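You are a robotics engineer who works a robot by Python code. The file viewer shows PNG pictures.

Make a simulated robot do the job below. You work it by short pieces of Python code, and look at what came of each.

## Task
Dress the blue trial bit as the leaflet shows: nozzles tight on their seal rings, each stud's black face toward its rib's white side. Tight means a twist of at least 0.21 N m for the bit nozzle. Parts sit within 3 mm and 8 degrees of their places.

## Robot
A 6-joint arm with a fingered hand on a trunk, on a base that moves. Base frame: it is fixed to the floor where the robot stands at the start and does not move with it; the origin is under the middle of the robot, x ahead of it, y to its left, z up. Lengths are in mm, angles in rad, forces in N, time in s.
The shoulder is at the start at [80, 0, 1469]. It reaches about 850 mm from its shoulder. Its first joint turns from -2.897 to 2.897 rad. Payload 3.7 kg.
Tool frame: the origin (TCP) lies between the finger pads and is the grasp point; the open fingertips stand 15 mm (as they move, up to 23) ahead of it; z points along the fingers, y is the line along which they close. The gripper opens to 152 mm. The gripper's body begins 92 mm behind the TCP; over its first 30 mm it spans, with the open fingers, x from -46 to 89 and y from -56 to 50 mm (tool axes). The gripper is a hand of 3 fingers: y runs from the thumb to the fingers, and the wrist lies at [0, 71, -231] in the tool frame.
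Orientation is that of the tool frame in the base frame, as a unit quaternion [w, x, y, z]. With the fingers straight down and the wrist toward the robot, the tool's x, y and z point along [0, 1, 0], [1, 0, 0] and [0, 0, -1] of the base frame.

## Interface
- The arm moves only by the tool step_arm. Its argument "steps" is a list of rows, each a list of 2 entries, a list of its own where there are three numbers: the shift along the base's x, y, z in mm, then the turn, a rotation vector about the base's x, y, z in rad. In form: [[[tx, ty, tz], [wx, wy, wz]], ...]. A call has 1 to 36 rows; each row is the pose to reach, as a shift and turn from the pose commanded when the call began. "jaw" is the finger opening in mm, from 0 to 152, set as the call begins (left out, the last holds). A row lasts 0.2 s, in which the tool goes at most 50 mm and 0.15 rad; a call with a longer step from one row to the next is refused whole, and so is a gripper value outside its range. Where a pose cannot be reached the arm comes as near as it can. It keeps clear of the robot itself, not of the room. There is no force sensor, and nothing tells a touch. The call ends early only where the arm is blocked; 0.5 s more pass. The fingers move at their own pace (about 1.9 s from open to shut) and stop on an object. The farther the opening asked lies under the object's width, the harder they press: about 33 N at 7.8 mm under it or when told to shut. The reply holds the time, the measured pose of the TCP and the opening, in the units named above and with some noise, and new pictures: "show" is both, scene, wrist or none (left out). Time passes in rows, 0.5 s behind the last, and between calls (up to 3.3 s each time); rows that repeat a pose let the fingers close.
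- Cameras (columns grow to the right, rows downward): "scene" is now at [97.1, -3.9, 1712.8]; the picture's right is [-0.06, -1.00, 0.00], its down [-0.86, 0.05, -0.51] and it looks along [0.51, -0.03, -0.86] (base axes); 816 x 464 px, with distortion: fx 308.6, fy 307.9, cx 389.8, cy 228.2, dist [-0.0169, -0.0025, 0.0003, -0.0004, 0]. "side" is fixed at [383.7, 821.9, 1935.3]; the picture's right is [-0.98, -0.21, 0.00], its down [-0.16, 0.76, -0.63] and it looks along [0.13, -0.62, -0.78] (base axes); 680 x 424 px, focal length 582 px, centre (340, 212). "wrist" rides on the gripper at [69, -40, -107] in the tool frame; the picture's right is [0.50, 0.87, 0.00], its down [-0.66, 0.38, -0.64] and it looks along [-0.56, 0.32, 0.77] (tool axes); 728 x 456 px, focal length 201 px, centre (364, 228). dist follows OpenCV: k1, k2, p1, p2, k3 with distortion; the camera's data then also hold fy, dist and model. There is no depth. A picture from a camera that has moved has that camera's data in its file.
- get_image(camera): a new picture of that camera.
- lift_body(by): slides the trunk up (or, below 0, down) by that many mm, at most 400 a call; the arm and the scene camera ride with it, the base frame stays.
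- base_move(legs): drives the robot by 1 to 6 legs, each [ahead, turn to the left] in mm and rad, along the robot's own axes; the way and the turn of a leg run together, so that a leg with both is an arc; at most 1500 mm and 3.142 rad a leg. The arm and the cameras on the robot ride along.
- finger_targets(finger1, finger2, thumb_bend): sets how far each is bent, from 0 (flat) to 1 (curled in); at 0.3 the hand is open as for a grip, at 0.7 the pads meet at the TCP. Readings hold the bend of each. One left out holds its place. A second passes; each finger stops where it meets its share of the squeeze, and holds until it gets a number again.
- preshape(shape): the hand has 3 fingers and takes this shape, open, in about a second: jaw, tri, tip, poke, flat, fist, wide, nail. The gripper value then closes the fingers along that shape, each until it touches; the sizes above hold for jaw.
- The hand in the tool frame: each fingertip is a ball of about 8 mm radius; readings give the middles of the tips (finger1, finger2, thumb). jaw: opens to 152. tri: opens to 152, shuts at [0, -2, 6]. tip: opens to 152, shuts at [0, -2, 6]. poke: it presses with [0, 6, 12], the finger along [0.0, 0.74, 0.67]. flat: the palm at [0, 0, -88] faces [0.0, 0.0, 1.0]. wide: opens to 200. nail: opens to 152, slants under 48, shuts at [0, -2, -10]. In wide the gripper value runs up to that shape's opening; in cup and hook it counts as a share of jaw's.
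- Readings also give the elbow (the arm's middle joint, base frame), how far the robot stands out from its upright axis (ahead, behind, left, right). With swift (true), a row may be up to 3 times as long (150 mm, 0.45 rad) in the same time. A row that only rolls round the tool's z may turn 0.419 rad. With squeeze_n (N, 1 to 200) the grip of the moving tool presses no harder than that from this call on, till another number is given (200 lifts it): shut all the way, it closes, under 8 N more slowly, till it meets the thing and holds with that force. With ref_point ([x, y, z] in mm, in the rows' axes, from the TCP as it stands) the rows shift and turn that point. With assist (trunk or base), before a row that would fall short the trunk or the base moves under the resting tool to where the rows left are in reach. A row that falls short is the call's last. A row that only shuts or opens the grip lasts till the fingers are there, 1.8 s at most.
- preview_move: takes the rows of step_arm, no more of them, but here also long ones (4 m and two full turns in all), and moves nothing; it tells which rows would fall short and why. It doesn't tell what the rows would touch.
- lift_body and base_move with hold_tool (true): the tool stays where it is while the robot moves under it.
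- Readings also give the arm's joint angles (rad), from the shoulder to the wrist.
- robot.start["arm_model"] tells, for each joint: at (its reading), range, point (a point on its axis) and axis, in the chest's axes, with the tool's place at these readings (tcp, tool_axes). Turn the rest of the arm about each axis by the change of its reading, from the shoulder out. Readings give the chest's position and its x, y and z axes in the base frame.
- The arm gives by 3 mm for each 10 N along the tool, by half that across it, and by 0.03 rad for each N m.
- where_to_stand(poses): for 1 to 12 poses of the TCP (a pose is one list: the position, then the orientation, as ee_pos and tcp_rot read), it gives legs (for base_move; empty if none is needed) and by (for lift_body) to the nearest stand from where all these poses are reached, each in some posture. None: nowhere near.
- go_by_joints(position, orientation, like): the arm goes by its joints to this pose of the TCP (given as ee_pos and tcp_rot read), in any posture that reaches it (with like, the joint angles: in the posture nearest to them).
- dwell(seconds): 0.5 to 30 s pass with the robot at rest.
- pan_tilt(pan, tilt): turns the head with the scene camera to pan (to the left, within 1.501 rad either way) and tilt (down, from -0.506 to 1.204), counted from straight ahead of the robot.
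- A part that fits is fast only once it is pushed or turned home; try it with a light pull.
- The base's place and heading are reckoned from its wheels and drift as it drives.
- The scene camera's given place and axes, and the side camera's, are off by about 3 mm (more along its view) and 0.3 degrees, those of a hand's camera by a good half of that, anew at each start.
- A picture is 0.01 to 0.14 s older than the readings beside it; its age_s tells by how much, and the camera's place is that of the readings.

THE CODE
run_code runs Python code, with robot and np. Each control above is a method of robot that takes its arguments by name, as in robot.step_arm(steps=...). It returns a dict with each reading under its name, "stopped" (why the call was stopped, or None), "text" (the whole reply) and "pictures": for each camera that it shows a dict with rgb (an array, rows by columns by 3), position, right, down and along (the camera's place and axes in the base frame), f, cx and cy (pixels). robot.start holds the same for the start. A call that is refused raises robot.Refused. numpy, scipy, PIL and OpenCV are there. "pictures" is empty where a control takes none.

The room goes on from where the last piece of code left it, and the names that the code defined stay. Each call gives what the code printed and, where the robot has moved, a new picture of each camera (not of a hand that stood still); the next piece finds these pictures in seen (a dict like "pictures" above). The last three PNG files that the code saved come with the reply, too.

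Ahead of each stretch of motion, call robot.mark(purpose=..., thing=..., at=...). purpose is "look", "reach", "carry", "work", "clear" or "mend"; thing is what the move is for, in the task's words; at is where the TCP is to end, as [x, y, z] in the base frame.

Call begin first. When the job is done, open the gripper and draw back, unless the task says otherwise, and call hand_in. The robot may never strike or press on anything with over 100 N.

Request:
begin()

```text
The code runs in /workdir/runs/start0.
clock: 0.0
ee_pos: [328.7, -13.6, 797.7]
tcp_rot: [0.0, 0.707, 0.707, 0.0]
grip_width: 151.7
shape: jaw
bend: [0.3, 0.3, 0.3]
fingertips: [[73.7, 42.4, 6.0], [-72.8, 41.7, 6.2], [-0.3, -83.9, 5.7]]
joint angles: [0.042, 0.129, 0.0, 1.162, -0.03, -1.988, -0.044]
elbow: [159.0, -4.5, 1133.1]
trunk travel left (down, up): [-829.0, 11.0]
robot x, y, heading: [-1.7, -1.6, 0.0]
stands out: [452.0, 268.0, 304.0, 304.0]
chest position: [0.0, 0.4, 1467.6]
chest axes: [[1.0, 0.0, 0.0], [0.0, 1.0, 0.0], [0.0, 0.0, 1.0]]
head pan, tilt: [-0.058, 1.038]
at 0 s; pictures: scene, wrist, side
```

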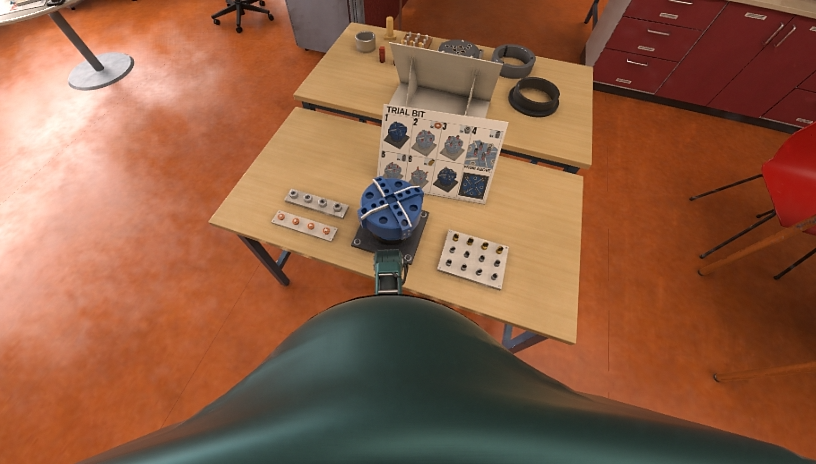

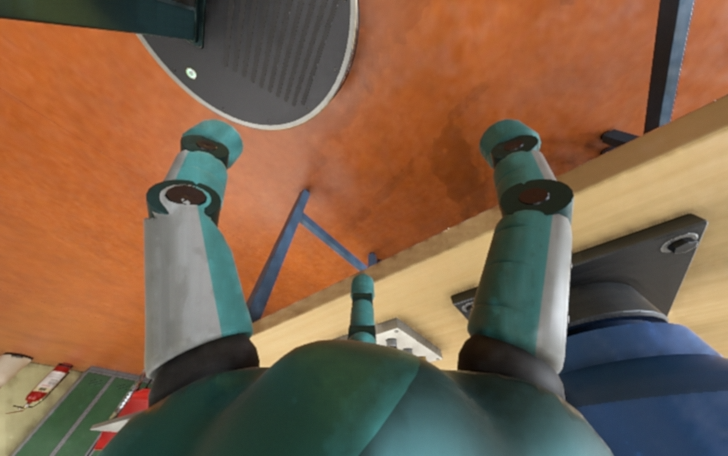

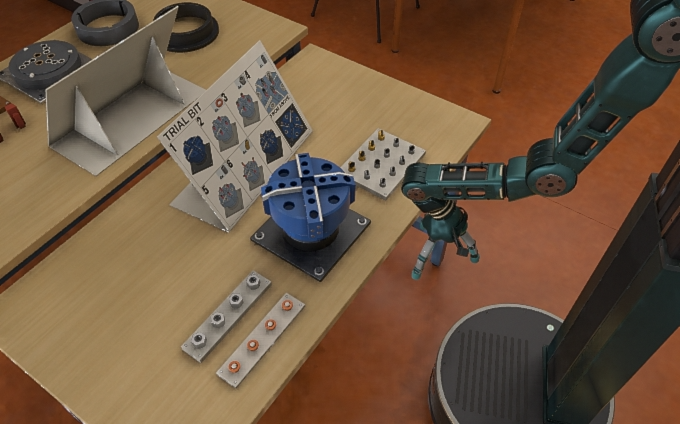

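```python
import numpy as np, cv2, json
from PIL import Image
st = robot.start
print({k:v for k,v in st.items() if k not in ('pictures',)})
for k,p in st['pictures'].items():
    print(k, {a:(b if a!='rgb' else b.shape) for a,b in p.items()})
def crop(p, box, s, name):
    im = Image.fromarray(p['rgb'] if isinstance(p,dict) else p).crop(box)
    im = im.resize((int(im.width*s), int(im.height*s)), Image.LANCZOS)
    im.save(name)
crop(st['pictures']['scene'], (370,95,520,215), 8, 'a.png')
crop(st['pictures']['side'], (150,30,330,240), 6, 'b.png')
crop(st['pictures']['scene'], (260,160,520,300), 5, 'c.png')
```

```text
{'stopped': None, 'text': 'clock: 0.0\nee_pos: [328.7, -13.6, 797.7]\ntcp_rot: [0.0, 0.707, 0.707, 0.0]\ngrip_width: 151.7\nshape: jaw\nbend: [0.3, 0.3, 0.3]\nfingertips: [[73.7, 42.4, 6.0], [-72.8, 41.7, 6.2], [-0.3, -83.9, 5.7]]\njoint angles: [0.042, 0.129, 0.0, 1.162, -0.03, -1.988, -0.044]\nelbow: [159.0, -4.5, 1133.1]\ntrunk travel left (down, up): [-829.0, 11.0]\nrobot x, y, heading: [-1.7, -1.6, 0.0]\nstands out: [452.0, 268.0, 304.0, 304.0]\nchest position: [0.0, 0.4, 1467.6]\nchest axes: [[1.0, 0.0, 0.0], [0.0, 1.0, 0.0], [0.0, 0.0, 1.0]]\nhead pan, tilt: [-0.058, 1.038]', 'clock': 0.0, 'ee_pos': [328.7, -13.6, 797.7], 'tcp_rot': [0.0, 0.707, 0.707, 0.0], 'grip_width': 151.7, 'shape': 'jaw', 'bend': [0.3, 0.3, 0.3], 'fingertips': [[73.7, 42.4, 6.0], [-72.8, 41.7, 6.2], [-0.3, -83.9, 5.7]], 'joint angles': [0.042, 0.129, 0.0, 1.162, -0.03, -1.988, -0.044], 'elbow': [159.0, -4.5, 1133.1], 'trunk travel left (down, up)': [-829.0, 11.0], 'robot x, y, heading': [-1.7, -1.6, 0.0], 'stands out': [452.0, 268.0, 304.0, 304.0], 'chest position': [0.0, 0.4, 1467.6], 'chest axes': [[1.0, 0.0, 0.0], [0.0, 1.0, 0.0], [0.0, 0.0, 1.0]], 'head pan, tilt': [-0.058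, 1.038], 'arm_model': {'at': [0.04259, 0.12863, 0.0, 1.16187, -0.0295, -1.98793, -0.04416], 'range': [[-2.86234, 2.86234], [-1.15192, 2.16421], [0.0, 0.0], [0.03491, 2.56563], [-2.86234, 2.86234], [-2.00713, 0.95993], [-3.00197, 3.00197]], 'point': [[80.0, 0.0, 98.3], [80.0, 0.0, 0.1], [93.1, -0.6, -101.5], [158.5, -3.3, -333.9], [229.2, -6.4, -390.8], [400.1, -13.6, -440.0], [355.1, -13.6, -493.6]], 'axis': [[0.0, 0.0, -1.0], [-0.0426, -0.9991, 0.0], [0.0, 0.0, 0.0], [-0.0426, -0.9991, 0.0], [0.9601, -0.0409, -0.2766], [-0.0344, -0.999, 0.0284], [-0.6426, 0.0003, -0.7662]], 'slides': [False, False, False, False, False, False, False], 'tcp': [329.4, -13.6, -670.6], 'tool_axes': [[0.0006, 1.0, -0.0001], [1.0, -0.0006, 0.0002], [0.0002, -0.0001, -1.0]]}}
scene {'position': array([  97.1,   -3.9, 1712.8]), 'right': array([-0.0583, -0.9983,  0.    ]), 'down': array([-0.8604,  0.0502, -0.5072]), 'along': array([ 0.5063, -0.0296, -0.8618]), 'f': 308.6, 'cx': 389.8, 'cy': 228.2, 'fy': 307.9, 'dist': array([-0.0169, -0.0025,  0.0003, -0.0004,  0.    ]), 'model': 'radial', 'age_s': 0.04, 'rgb': (464, 816, 3)}
wrist {'position': array([288.6,  55.8, 904.7]), 'right': array([8.66e-01, 5.00e-01, 2.00e-04]), 'down': array([ 0.3826, -0.663 ,  0.6435]), 'along': array([ 0.3219, -0.5572, -0.7655]), 'f': 201.0, 'cx': 364.0, 'cy': 228.0, 'age_s': 0.044, 'rgb': (456, 728, 3)}
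side {'position': array([ 383.7,  821.9, 1935.3]), 'right': array([-0.9777, -0.2098,  0.    ]), 'down': array([-0.1626,  0.7578, -0.6319]), 'along': array([ 0.1326, -0.6178, -0.7751]), 'f': 582.5, 'cx': 340.0, 'cy': 212.0, 'age_s': 0.027, 'rgb': (424, 680, 3)}
at 0 s; pictures: a.png, b.png, c.png
```

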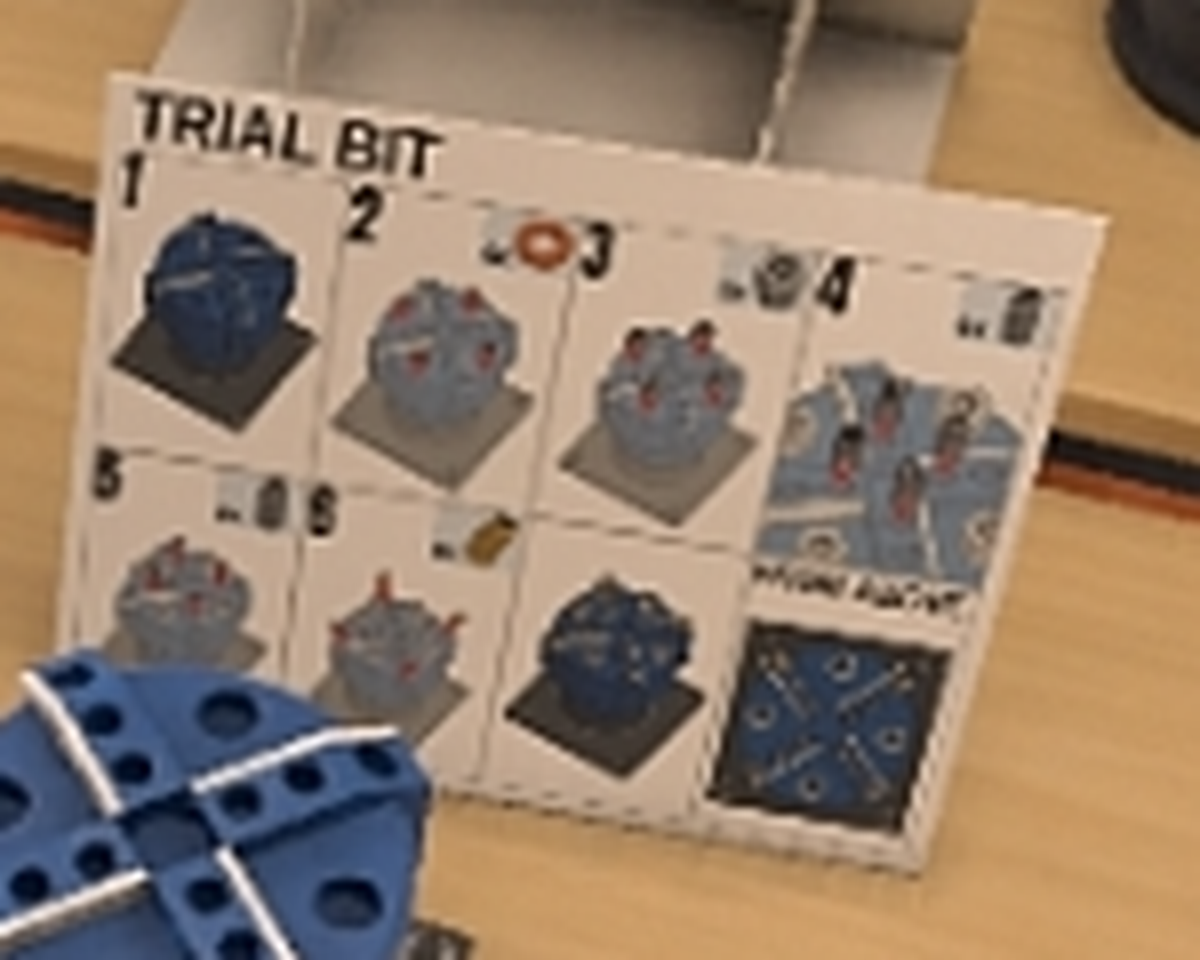

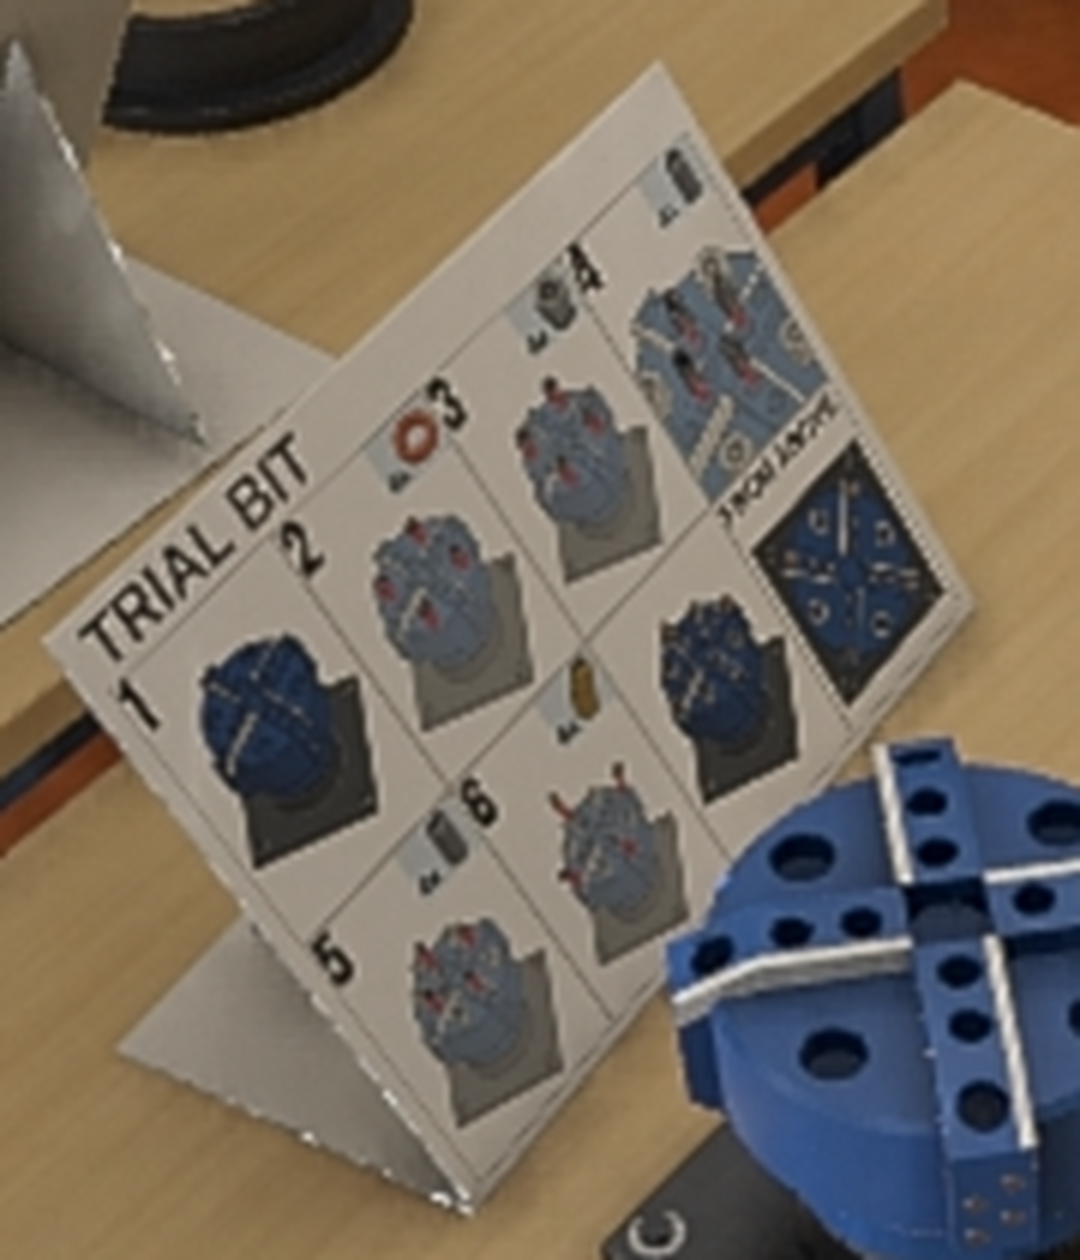

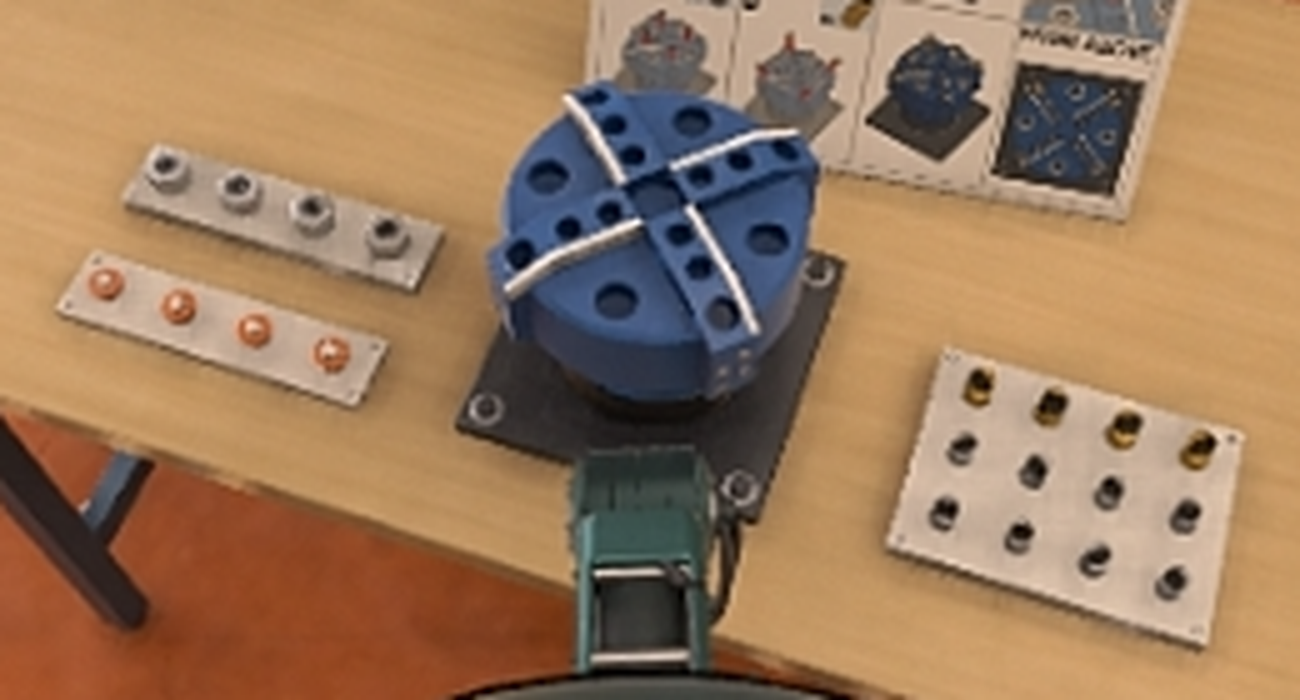

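```python
import time
def grab(cam, n=1):
    ims=[]
    for i in range(n):
        r = robot.get_image(camera=cam)
        p = r['pictures'][cam] if 'pictures' in r else r
        ims.append(p['rgb'].astype(np.float32))
    q = dict(p); q['rgb'] = np.clip(np.mean(ims,0)+0.5,0,255).astype(np.uint8); q['f32']=np.mean(ims,0)
    return q
t=time.time()
r = robot.get_image(camera='side'); print(r.keys(), r.get('clock'), time.time()-t)
S0 = grab('side',6); C0 = grab('scene',6)
r = robot.get_image(camera='side'); print(r.keys(), r.get('clock'), time.time()-t)
print(r['text'])
crop(S0,(245,140,375,285),8,'a.png')
crop(S0,(170,260,315,395),8,'b.png')
crop(S0,(335,120,435,205),11,'c.png')
```

```text
dict_keys(['stopped', 'text', 'taken', 'pictures']) None 0.9989666938781738
dict_keys(['stopped', 'text', 'taken', 'pictures']) None 8.17817735671997
taken
at 0 s; pictures: a.png, b.png, c.png
```

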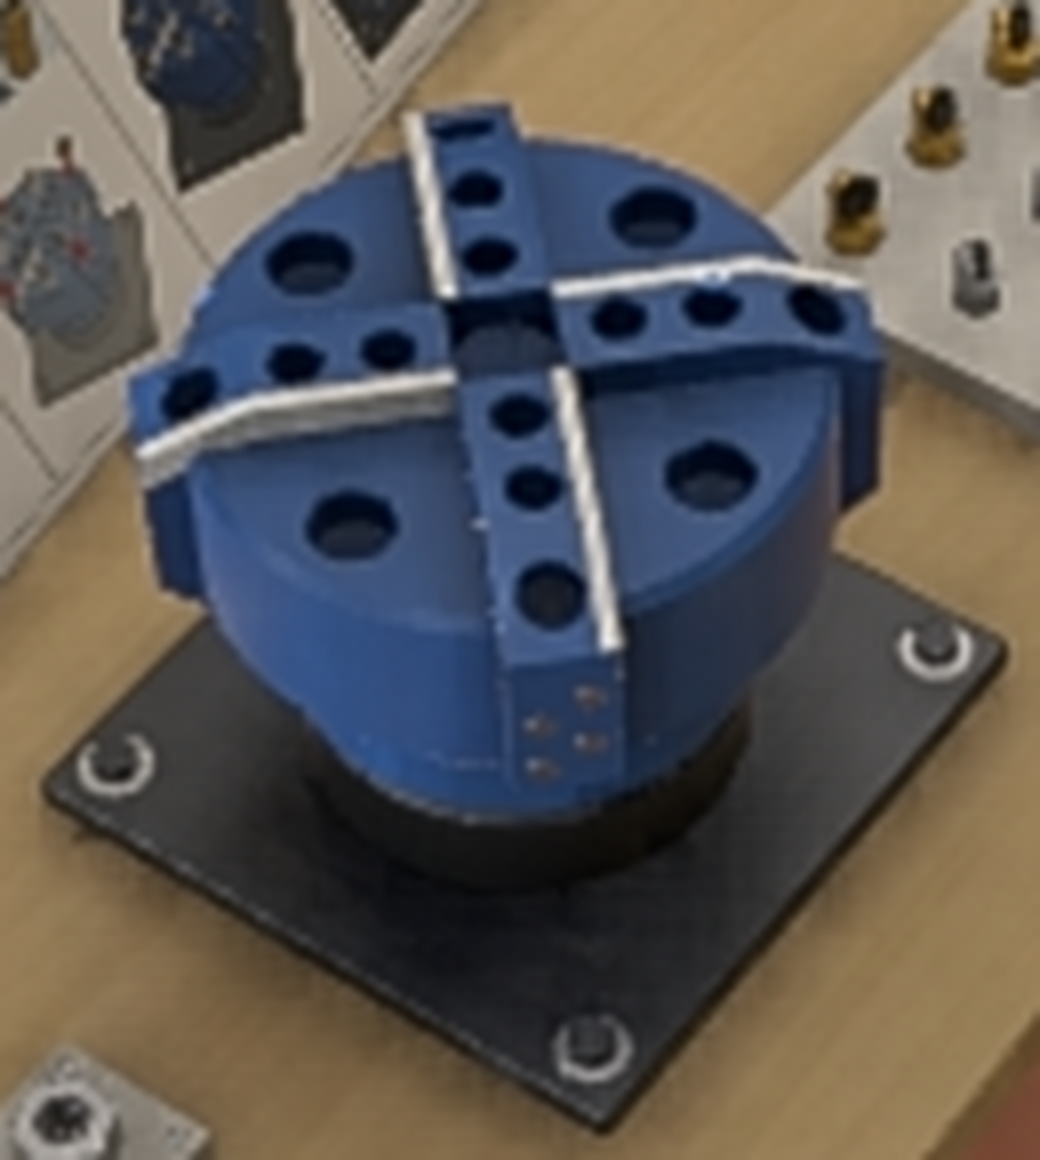

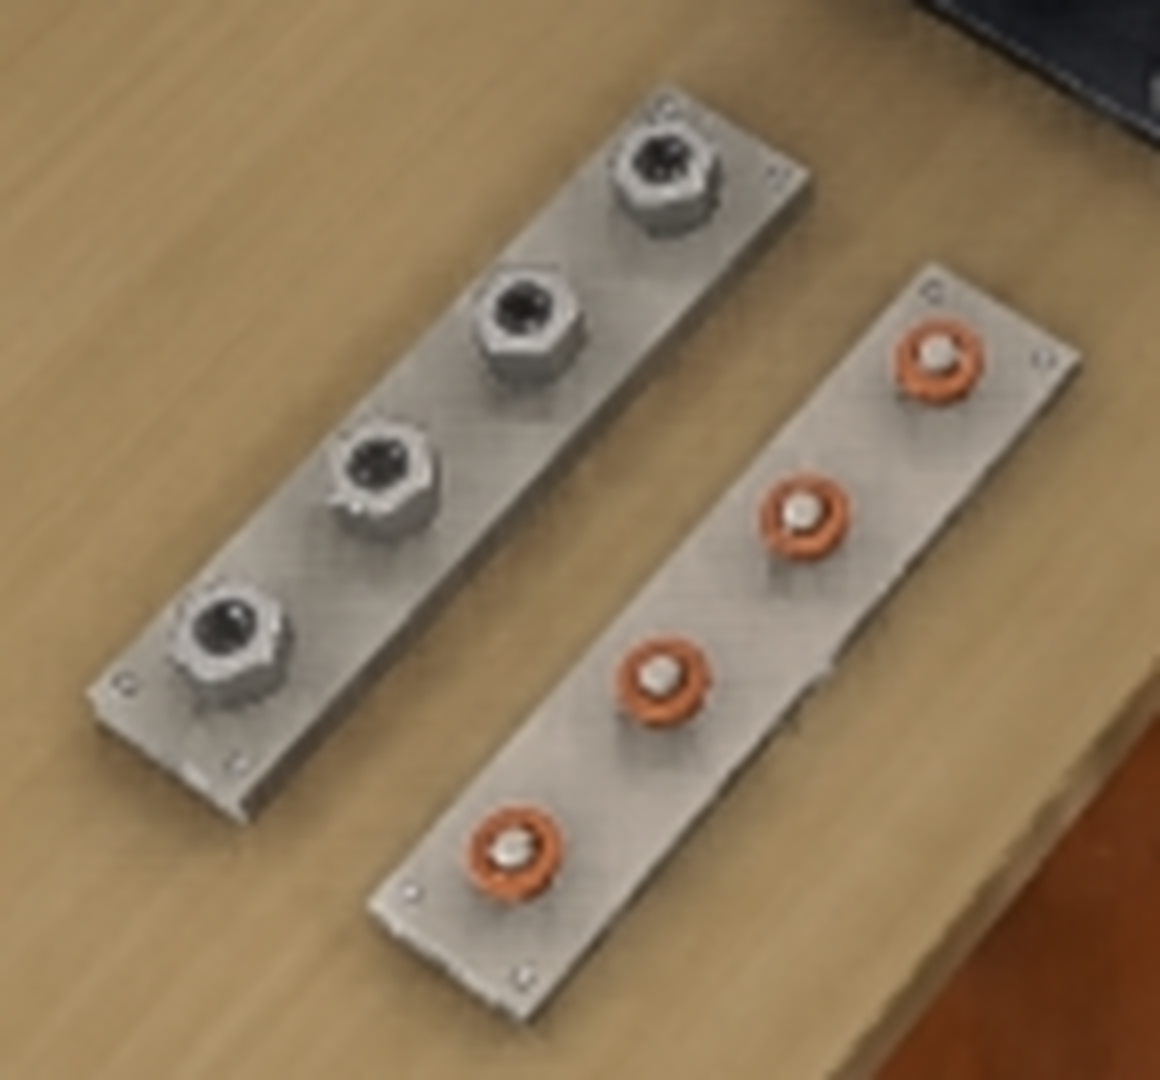

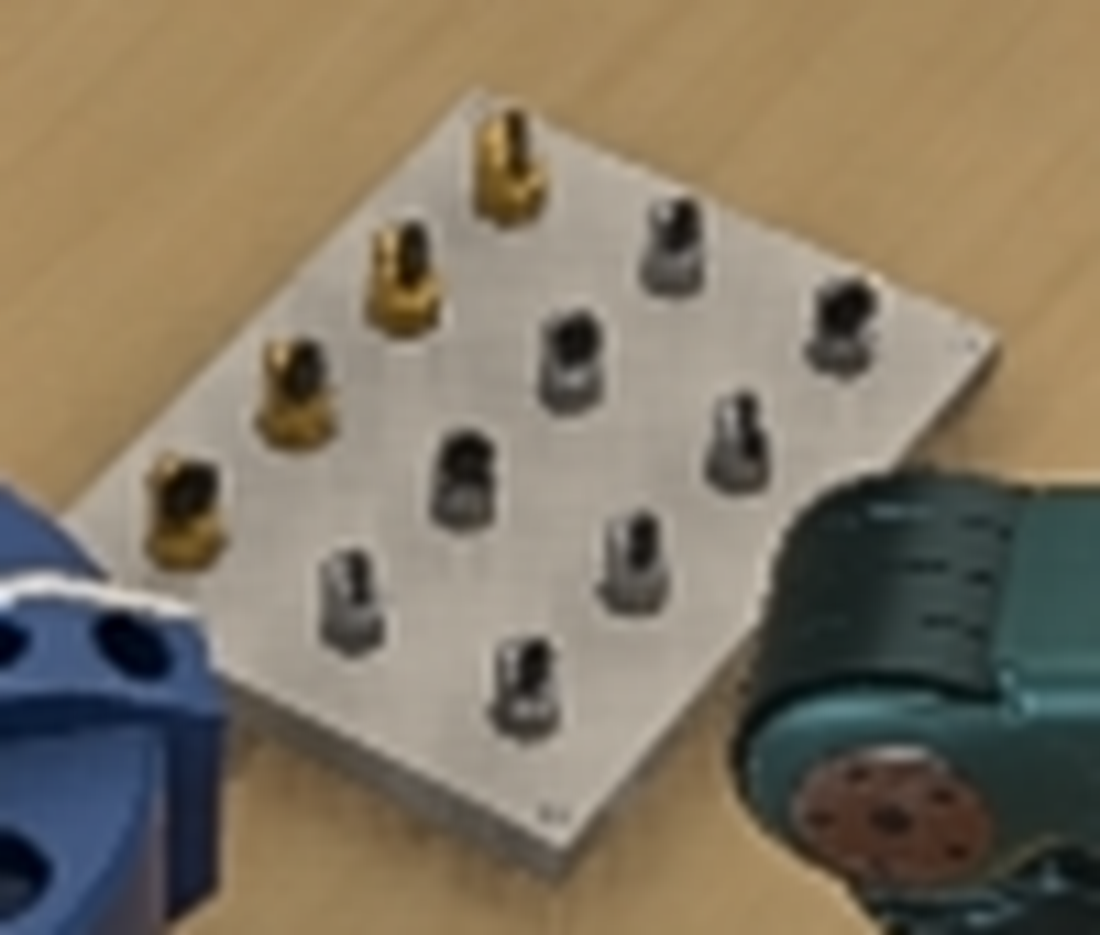

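```python
from scipy.spatial.transform import Rotation as Rot
from scipy.optimize import least_squares
np.set_printoptions(precision=2, suppress=True, linewidth=160)
def Rcam(p): 
    M=np.array([p['right'],p['down'],p['along']],float)
    u,s,vt=np.linalg.svd(M); return u@vt
def proj(p, X):
    X=np.atleast_2d(np.array(X,float)); c=(X-np.array(p['position']))@Rcam(p).T
    x=c[:,0]/c[:,2]; y=c[:,1]/c[:,2]
    if 'dist' in p:
        k1,k2,p1,p2,k3=p['dist']; r2=x*x+y*y; k=1+k1*r2+k2*r2**2+k3*r2**3
        x,y=x*k+2*p1*x*y+p2*(r2+2*x*x), y*k+p1*(r2+2*y*y)+2*p2*x*y
    return np.stack([p['f']*x+p['cx'], p.get('fy',p['f'])*y+p['cy']],1)
def ray(p, uv):
    x=(uv[0]-p['cx'])/p['f']; y=(uv[1]-p['cy'])/p.get('fy',p['f'])
    if 'dist' in p:
        k1,k2,p1,p2,k3=p['dist']; x0,y0=x,y
        for i in range(10):
            r2=x*x+y*y; k=1+k1*r2+k2*r2**2+k3*r2**3
            x=(x0-2*p1*x*y-p2*(r2+2*x*x))/k; y=(y0-p1*(r2+2*y*y)-2*p2*x*y)/k
    d=Rcam(p).T@np.array([x,y,1.]); return d/np.linalg.norm(d)
def onz(p,uv,z):
    d=ray(p,uv); o=np.array(p['position']); return o+d*(z-o[2])/d[2]
def tri(obs):
    A=np.zeros((3,3)); b=np.zeros(3)
    for p,uv in obs:
        d=ray(p,uv); M=np.eye(3)-np.outer(d,d); A+=M; b+=M@np.array(p['position'])
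    X=np.linalg.solve(A,b)
    err=[np.linalg.norm(np.cross(X-np.array(p['position']),ray(p,uv))) for p,uv in obs]
    return X,np.array(err)
sa=lambda u,v:(245+u/8,140+v/8); sb=lambda u,v:(170+u/8,260+v/8); sc=lambda u,v:(335+u/11,120+v/11)
cc=lambda u,v:(260+u/5,160+v/5)
pairs={
'bore +x-y':(sa(310,263),cc(692,121)),'bore -x-y':(sa(653,217),cc(768,240)),'bore -x+y':(sa(711,475),cc(616,301)),'bore +x+y':(sa(352,525),cc(547,176)),
'+x in':(sa(388,350),cc(631,155)),'+x mid':(sa(296,363),cc(613,124)),'+x out':(sa(190,393),cc(596,97)),
'-y in':(sa(489,256),cc(700,175)),'-y mid':(sa(476,189),cc(740,160)),'-y out':(sa(461,128),cc(785,149)),
'-x in':(sa(618,318),cc(681,235)),'-x mid':(sa(712,307),cc(699,267)),'-x out':(sa(816,309),cc(724,314)),
'+y in':(sa(519,414),cc(609,212)),'+y mid':(sa(532,488),cc(568,228)),'+y out':(sa(550,595),cc(519,253)),
'ring1':(sb(938,362),cc(331,354)),'ring2':(sb(804,517),cc(254,330)),'ring3':(sb(662,683),cc(178,307)),'ring4':(sb(515,855),cc(105,284)),
'noz1':(sb(662,160),cc(386,231)),'noz2':(sb(524,307),cc(311,208)),'noz3':(sb(378,464),cc(238,186)),'noz4':(sb(226,628),cc(165,164)),
'ringtray c':(sb(372,908),cc(93,251)),'ringtray c2':(sb(1080,355),cc(357,402)),
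'noztray c':(sb(88,695),cc(153,145)),'noztray c2':(sb(810,172),cc(418,287)),
'studtray c':(sc(478,88),cc(1244,432)),'studtray c2':(sc(1000,335),cc(1205,642)),'studtray c3':(sc(560,848),cc(886,545)),
'plate':(sa(600,1125),cc(456,428)),
'g1top':(sc(185,465),cc(980,375)),'g4top':(sc(505,120),cc(1202,440)),'s1top':(sc(527,645),cc(945,503)),
}
P0={}
for k,(a,b) in pairs.items():
    X,e=tri([(S0,a),(C0,b)]); P0[k]=X; print(k,X,e)
crop(C0,(430,222,515,297),13,'a.png')
crop(C0,(350,170,435,255),13,'b.png')
crop(C0,(265,180,355,245),13,'c.png')
```

```text
bore +x-y [711.3  -66.   935.62] [3.31 3.31]
bore -x-y [ 617.26 -105.4   935.35] [3.37 3.37]
bore -x+y [579.01 -11.21 935.07] [3.46 3.46]
bore +x+y [673.4   27.4  934.87] [3.59 3.59]
+x in [675.86 -25.43 949.67] [3.2 3.2]
+x mid [700.33 -15.35 949.77] [3.49 3.49]
+x out [729.69  -5.61 940.93] [3.64 3.64]
-y in [656.85 -66.45 950.68] [3.65 3.65]
-y mid [667.15 -91.91 950.4 ] [3.57 3.57]
-y out [ 679.5  -121.58  943.54] [3.35 3.35]
-x in [615.05 -52.12 948.57] [3.29 3.29]
-x mid [589.76 -60.75 950.43] [3.86 3.86]
-x out [561.82 -73.61 941.98] [3.69 3.69]
+y in [633.73  -9.91 949.48] [3.28 3.28]
+y mid [623.88  15.17 948.71] [3.37 3.37]
+y out [611.95  45.38 941.49] [3.79 3.79]
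ring1 [645.17 188.25 776.99] [3.91 3.91]
ring2 [668.34 243.49 776.84] [3.72 3.72]
ring3 [691.78 299.36 775.71] [3.46 3.46]
ring4 [715.18 354.37 774.65] [3.53 3.53]
noz1 [736.65 149.82 793.55] [3.4 3.4]
noz2 [759.99 204.9  793.77] [3.5 3.5]
noz3 [784.03 260.03 792.25] [3.65 3.65]
noz4 [807.22 315.78 792.53] [3.8 3.8]
ringtray c [751.56 371.37 763.19] [4.47 4.47]
ringtray c2 [609.67 171.05 766.91] [5.51 5.51]
noztray c [843.43 333.83 771.59] [2.83 2.83]
noztray c2 [701.32 129.75 769.56] [4.7 4.7]
studtray c [ 541.92 -429.64  785.06] [5.43 5.43]
studtray c2 [ 397.57 -368.53  783.28] [5.94 5.94]
studtray c3 [ 478.66 -179.36  777.01] [4.55 4.55]
plate [588.97 101.66 764.82] [3.04 3.04]
g1top [ 584.34 -253.02  810.03] [3.61 3.61]
g4top [ 528.18 -390.84  809.22] [3.24 3.24]
s1top [ 493.94 -215.87  805.77] [4.08 4.08]
at 0 s; pictures: a.png, b.png, c.png
```

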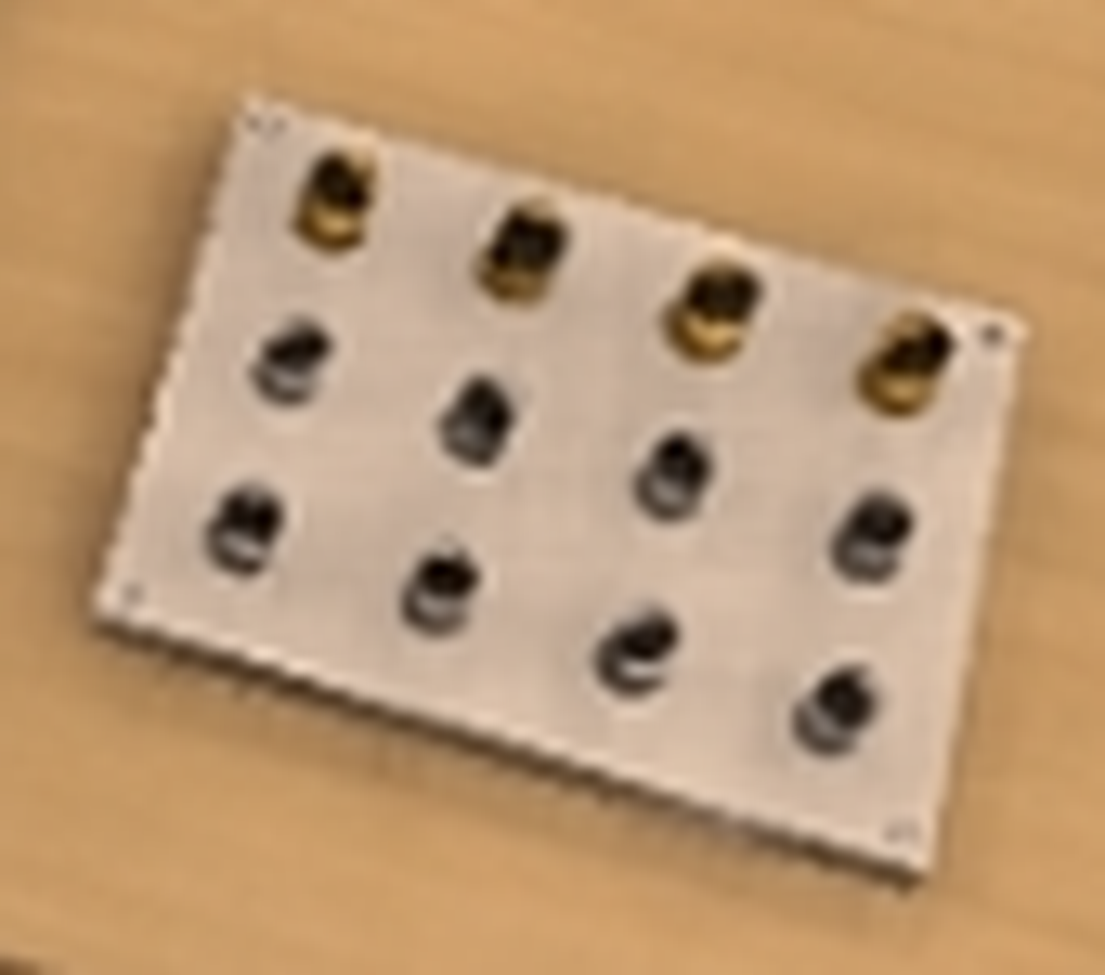

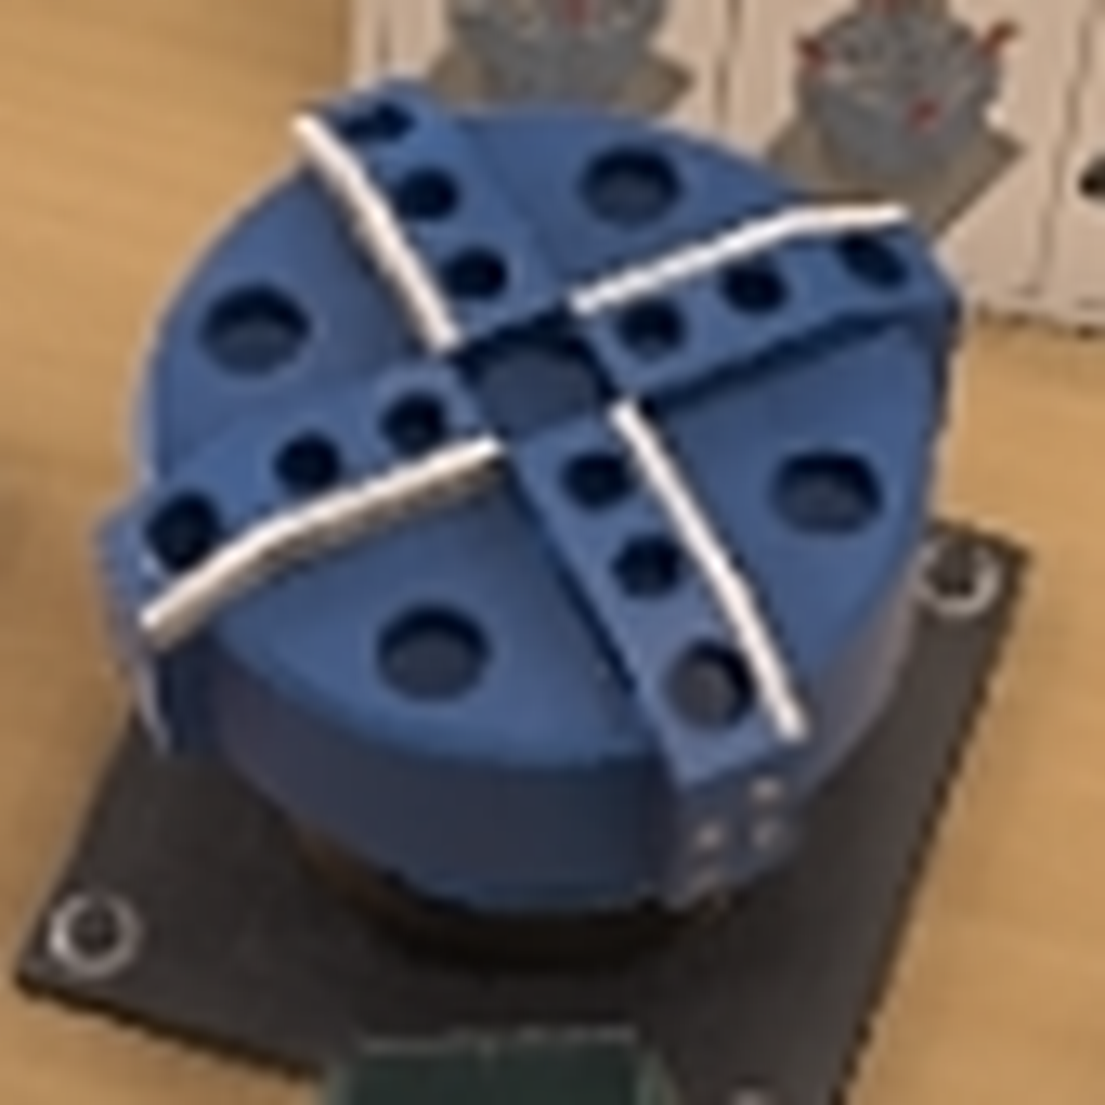

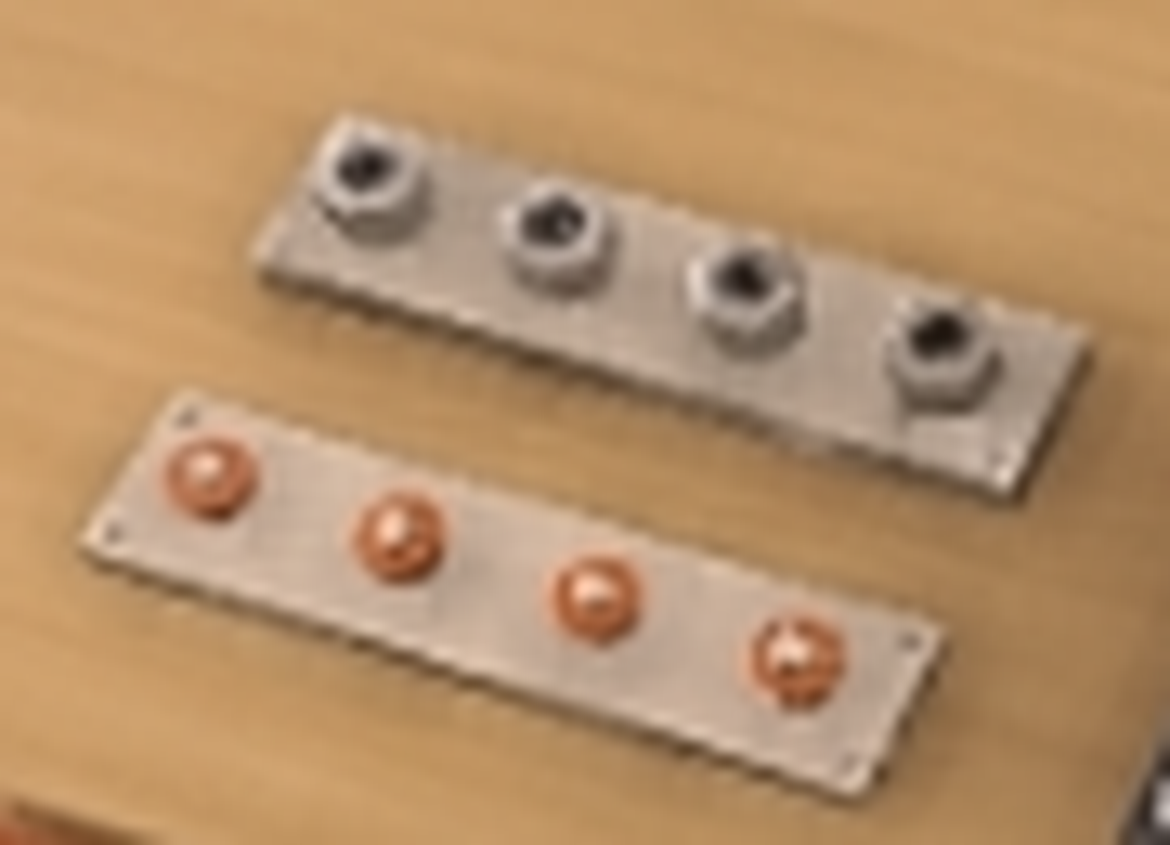

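```python
la=lambda u,v:(370+u/8,95+v/8); lb=lambda u,v:(150+u/6,30+v/6)
for k,(a,b) in {'leaf TL':(lb(42,640),la(112,72)),'leaf TR':(lb(660,62),la(1108,217)),'leaf BR':(lb(975,603),la(920,873)),
   'tab FR':((491,119),(576,342)),'tab BR':((310,44),(583,176))}.items():
    print(k,*tri([(S0,a),(C0,b)]))
for uv in [(208,221),(576,342),(583,176),(295,107)]: print(uv,onz(C0,uv,757))
for uv in [(286,284),(505,352),(545,337),(283,262)]: print('floor',uv,onz(C0,uv,0))
am=st['arm_model']
AX=np.array(am['axis'],float); PT=np.array(am['point'],float); Q0=np.array(am['at']); RG=np.array(am['range'])
T0=np.array(am['tcp'],float); R0=np.array(am['tool_axes'],float).T
u,s,vt=np.linalg.svd(R0); R0=u@vt
JI=[0,1,3,4,5,6]
def rodr(a,t):
    a=a/np.linalg.norm(a); K=np.array([[0,-a[2],a[1]],[a[2],0,-a[0]],[-a[1],a[0],0]]); return np.eye(3)+np.sin(t)*K+(1-np.cos(t))*K@K
def fk(q,full=False):
    R=np.eye(3); t=np.zeros(3); pts=[]; axs=[]
    for i in JI:
        pts.append(R@PT[i]+t); axs.append(R@AX[i])
        Ri=rodr(AX[i],q[i]-Q0[i]); t=t+R@(PT[i]-Ri@PT[i]); R=R@Ri
    if full: return R@T0+t, R@R0, np.array(pts), np.array(axs)
    return R@T0+t, R@R0
qz=np.zeros(7); p,R,pts,axs=fk(qz,True); print(p,R,pts,axs,sep='\n')
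crop(S0,(380,200,680,424),3.5,'a.png')
crop(C0,(190,190,620,380),2.8,'b.png')
```

```text
leaf TL [ 992.32  -35.63 1023.11] [2.3 2.3]
leaf TR [ 870.72 -432.06 1029.86] [3.31 3.31]
leaf BR [ 728.93 -392.91  771.26] [4.29 4.29]
tab FR [ 225.24 -555.02  769.94] [7.08 7.08]
tab BR [ 840.97 -811.35  769.07] [6.3 6.3]
(208, 221) [728.23 626.6  757.  ]
(576, 342) [ 233.4  -567.01  757.  ]
(583, 176) [ 857.63 -828.39  757.  ]
(295, 107) [1346.68  369.7   757.  ]
floor (286, 284) [760.98 563.45   0.  ]
floor (505, 352) [ 316.56 -620.59    0.  ]
floor (545, 337) [ 377.64 -854.32    0.  ]
floor (283, 262) [903.34 597.22   0.  ]
[ 174.06    0.02 -825.06]
[[ 0.    0.77  0.64]
 [ 1.   -0.   -0.  ]
 [-0.    0.64 -0.77]]
[[  80.      0.     98.3 ]
 [  80.      0.      0.1 ]
 [ 115.08    0.05 -341.22]
 [  79.97   -0.04 -424.97]
 [  80.02    0.05 -602.95]
 [  79.99    0.02 -672.94]]
[[ 0.  0. -1.]
 [-0. -1.  0.]
 [-0. -1.  0.]
 [ 0.  0. -1.]
 [ 0. -1. -0.]
 [ 0. -0. -1.]]
at 0 s; pictures: a.png, b.png
```

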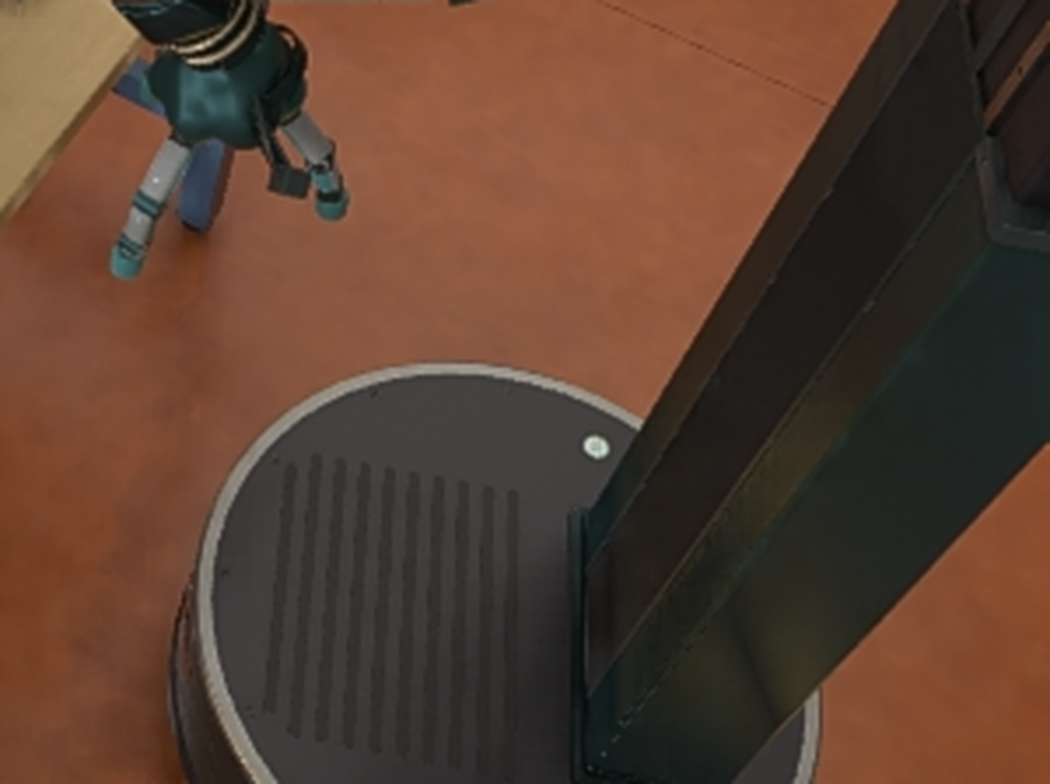

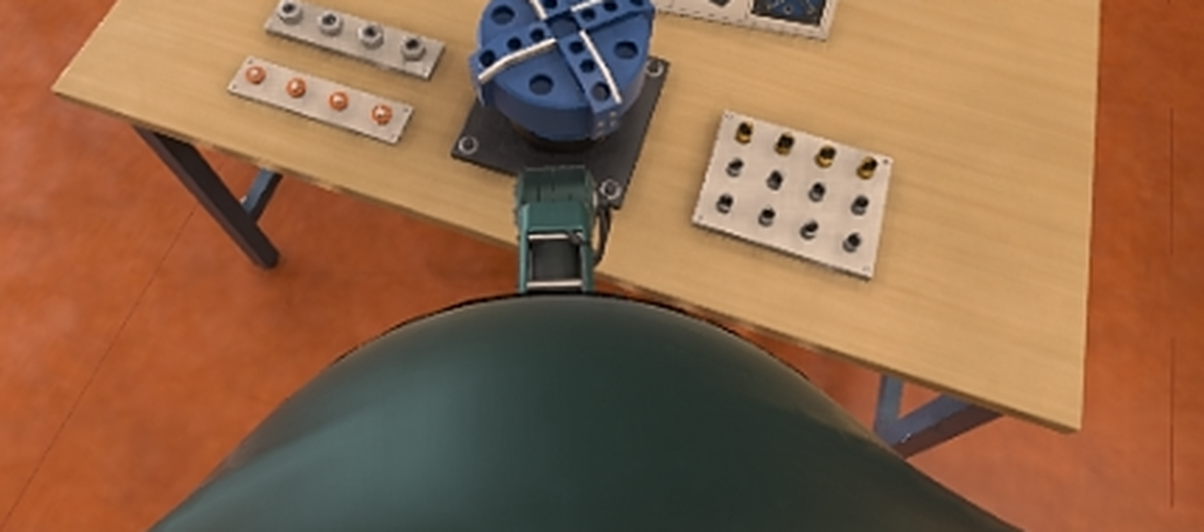

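```python
pz,Rzero,ptsz,axsz=fk(np.zeros(7),True)
Wz=ptsz[4].copy(); Wz[1]=0
WT=Rzero.T@(Wz-pz); print('wrist in tool',WT)
Rzero=np.array([[0,np.cos(np.radians(40)),np.sin(np.radians(40))],[1,0,0],[0,np.sin(np.radians(40)),-np.cos(np.radians(40))]])
E1=np.array([35.08,-341.3]); E2=np.array([-35.08,-261.7]); L1=np.linalg.norm(E1); L2=np.linalg.norm(E2)
a1=np.arctan2(E1[0],-E1[1]); a2=np.arctan2(E2[0],-E2[1])
RD=np.array([[0,1,0],[1,0,0],[0,0,-1.]]).T
def Rz(a): return rodr(np.array([0,0,1.]),a)
def Ry(a): return rodr(np.array([0,1.,0]),a)
def Rdown(deg): return Rz(np.radians(deg))@RD
def wrap(a): return (a+np.pi)%(2*np.pi)-np.pi
def ik(P,R,base):
    bx,by,h,zc=base
    Rb=Rz(h); W=Rb.T@(np.array(P)+R@WT-np.array([bx,by,zc]))-np.array([80,0,0]); Rl=Rb.T@R
    az=np.arctan2(W[1],W[0]); hh=np.hypot(W[0],W[1]); d=np.hypot(hh,W[2])
    if d>L1+L2-0.3: return None
    al=np.arccos(np.clip((L1**2+d*d-L2**2)/(2*L1*d),-1,1)); ga=np.arccos(np.clip((L1**2+L2**2-d*d)/(2*L1*L2),-1,1))
    th=np.arctan2(hh,-W[2]); up=th-al; fo=up+np.pi-ga
    q2=up-a1; q4=fo-a2-q2
    R4=Rz(az)@Ry(-(q2+q4)); M=R4.T@Rl@Rzero.T   # = Rz(-q5) Ry(-q6) Rz(-q7)
    b=np.arccos(np.clip(M[2,2],-1,1)); a=np.arctan2(M[1,2],M[0,2]); c=np.arctan2(M[2,1],-M[2,0])
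    return np.array([-az,q2,0,q4,-a,-b,-c])
def margin(q):
    if q is None: return -9
    return min(min(q[i]-RG[i,0],RG[i,1]-q[i]) for i in JI)
print(ik(st['ee_pos'],RD,(0,0,0,1468)), st['joint angles'])
def windows(P,base,Rf=Rdown,m=0.03,dmax=600):
    ok=[]
    for f in range(-180,180,2):
        R=Rf(f); q=ik(P,R,base)
        good=margin(q)>m
        if good:
            S=np.array([base[0]+80*np.cos(base[2]),base[1]+80*np.sin(base[2]),base[3]])
            good=np.linalg.norm(np.array(P)+R@WT-S)<dmax
        ok.append(good)
    ok=np.array(ok); out=[]
    if ok.all(): return [(-180,180)]
    for i in range(180):
        if ok[i] and not ok[i-1]:
            j=i
            while ok[(j+1)%180]: j+=1
            out.append((-180+2*i,-180+2*j))
    return out
for H in range(240,560,20):
    print(H, windows((80+H,0,951),(0,0,0,1478)), '  low',windows((80+H,0,790),(0,0,0,1478)), ' high',windows((80+H,0,1000),(0,0,0,1478)))
for i in range(3):
    p=robot.get_image(camera='wrist')['pictures']['wrist']; print(p['position'],p['along']*100,p['right']*100)
```

```text
wrist in tool [  -0.03   70.75 -230.59]
[ 0.04  0.13  0.    1.17 -0.03 -1.99 -0.04] [0.042, 0.129, 0.0, 1.162, -0.03, -1.988, -0.044]
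240 [(-172, -92), (92, 172)]   low [(-176, 176)]  high [(-172, -106), (106, 172)]
260 [(-172, -90), (90, 172)]   low [(-176, 176)]  high [(-172, -104), (104, 172)]
280 [(-172, -90), (90, 172)]   low [(-174, 174)]  high [(-170, -102), (102, 170)]
300 [(-172, -88), (88, 172)]   low [(-174, 174)]  high [(-170, -102), (102, 170)]
320 [(-172, -86), (86, 172)]   low [(-174, -18), (18, 174)]  high [(-170, -100), (100, 170)]
340 [(-172, -84), (84, 172)]   low [(-174, -52), (52, 174)]  high [(-170, -98), (98, 170)]
360 [(-172, -82), (82, 172)]   low [(-174, -72), (72, 174)]  high [(-170, -94), (94, 170)]
380 [(-172, -78), (78, 172)]   low [(-174, -90), (90, 174)]  high [(-170, -92), (92, 170)]
400 [(-172, -74), (74, 172)]   low [(-174, -106), (106, 174)]  high [(-170, -90), (90, 170)]
420 [(-172, -70), (70, 172)]   low [(-176, -122), (122, 176)]  high [(-170, -86), (86, 170)]
440 [(-172, -62), (62, 172)]   low [(-176, -142), (142, 176)]  high [(-170, -82), (82, 170)]
460 [(-172, -42), (42, 172)]   low []  high [(-170, -76), (76, 170)]
480 [(-172, -58), (58, 172)]   low []  high [(-170, -68), (68, 170)]
500 [(-172, -76), (78, 172)]   low []  high [(-170, -52), (52, 170)]
520 [(-172, -94), (94, 172)]   low []  high [(-170, -72), (72, 170)]
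540 [(-172, -110), (110, 172)]   low []  high [(-172, -90), (90, 172)]
[288.6  55.8 904.7] [ 32.19 -55.72 -76.55] [86.6  50.    0.02]
[288.6  55.8 904.7] [ 32.19 -55.72 -76.55] [86.6  50.    0.02]
[288.6  55.8 904.7] [ 32.19 -55.72 -76.55] [86.6  50.    0.02]
at 0 s; pictures: none, as the robot has not moved
```

```python
def Rx(a): return rodr(np.array([1.,0,0]),a)
def Rlean(deg,t): return Rdown(deg)@Rx(np.radians(-t))
print('down in tool',Rlean(0,10).T@np.array([0,0,-1]))
for t in (0,4,6,8,10,12,15,17):
    print('lean',t)
    for H in (340,380,420,460,500):
        print('   ',H, windows((80+H,0,952),(0,0,0,1478),lambda f:Rlean(f,t)))
```

```text
down in tool [ 0.   -0.17  0.98]
lean 0
    340 [(-172, -84), (84, 172)]
    380 [(-172, -78), (78, 172)]
    420 [(-172, -70), (70, 172)]
    460 [(-172, -46), (44, 172)]
    500 [(-172, -76), (76, 172)]
lean 4
    340 [(-170, -82), (82, 170)]
    380 [(-170, -76), (76, 170)]
    420 [(-170, -68), (68, 170)]
    460 [(-170, -50), (50, 170)]
    500 [(-172, -66), (66, 172)]
lean 6
    340 [(-170, -82), (82, 170)]
    380 [(-170, -76), (76, 170)]
    420 [(-170, -68), (68, 170)]
    460 [(-170, -50), (50, 170)]
    500 [(-172, -60), (60, 172)]
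lean 8
    340 [(-170, -80), (80, 170)]
    380 [(-170, -74), (74, 170)]
    420 [(-170, -66), (66, 170)]
    460 [(-170, -50), (50, 170)]
    500 [(-170, -48), (48, 170)]
lean 10
    340 [(-170, -80), (80, 170)]
    380 [(-170, -74), (74, 170)]
    420 [(-170, -64), (64, 170)]
    460 [(-170, -50), (50, 170)]
    500 [(-170, -26), (26, 170)]
lean 12
    340 [(-170, -78), (78, 170)]
    380 [(-170, -72), (72, 170)]
    420 [(-170, -64), (64, 170)]
    460 [(-170, -48), (48, 170)]
    500 [(-170, 170)]
lean 15
    340 [(-170, -76), (76, 170)]
    380 [(-170, -70), (70, 170)]
    420 [(-170, -60), (60, 170)]
    460 [(-170, -46), (46, 170)]
    500 [(-170, 170)]
lean 17
    340 [(-168, -74), (74, 168)]
    380 [(-168, -68), (68, 168)]
    420 [(-170, -58), (58, 170)]
    460 [(-170, -44), (44, 170)]
    500 [(-170, 170)]
at 0 s; pictures: none, as the robot has not moved
```

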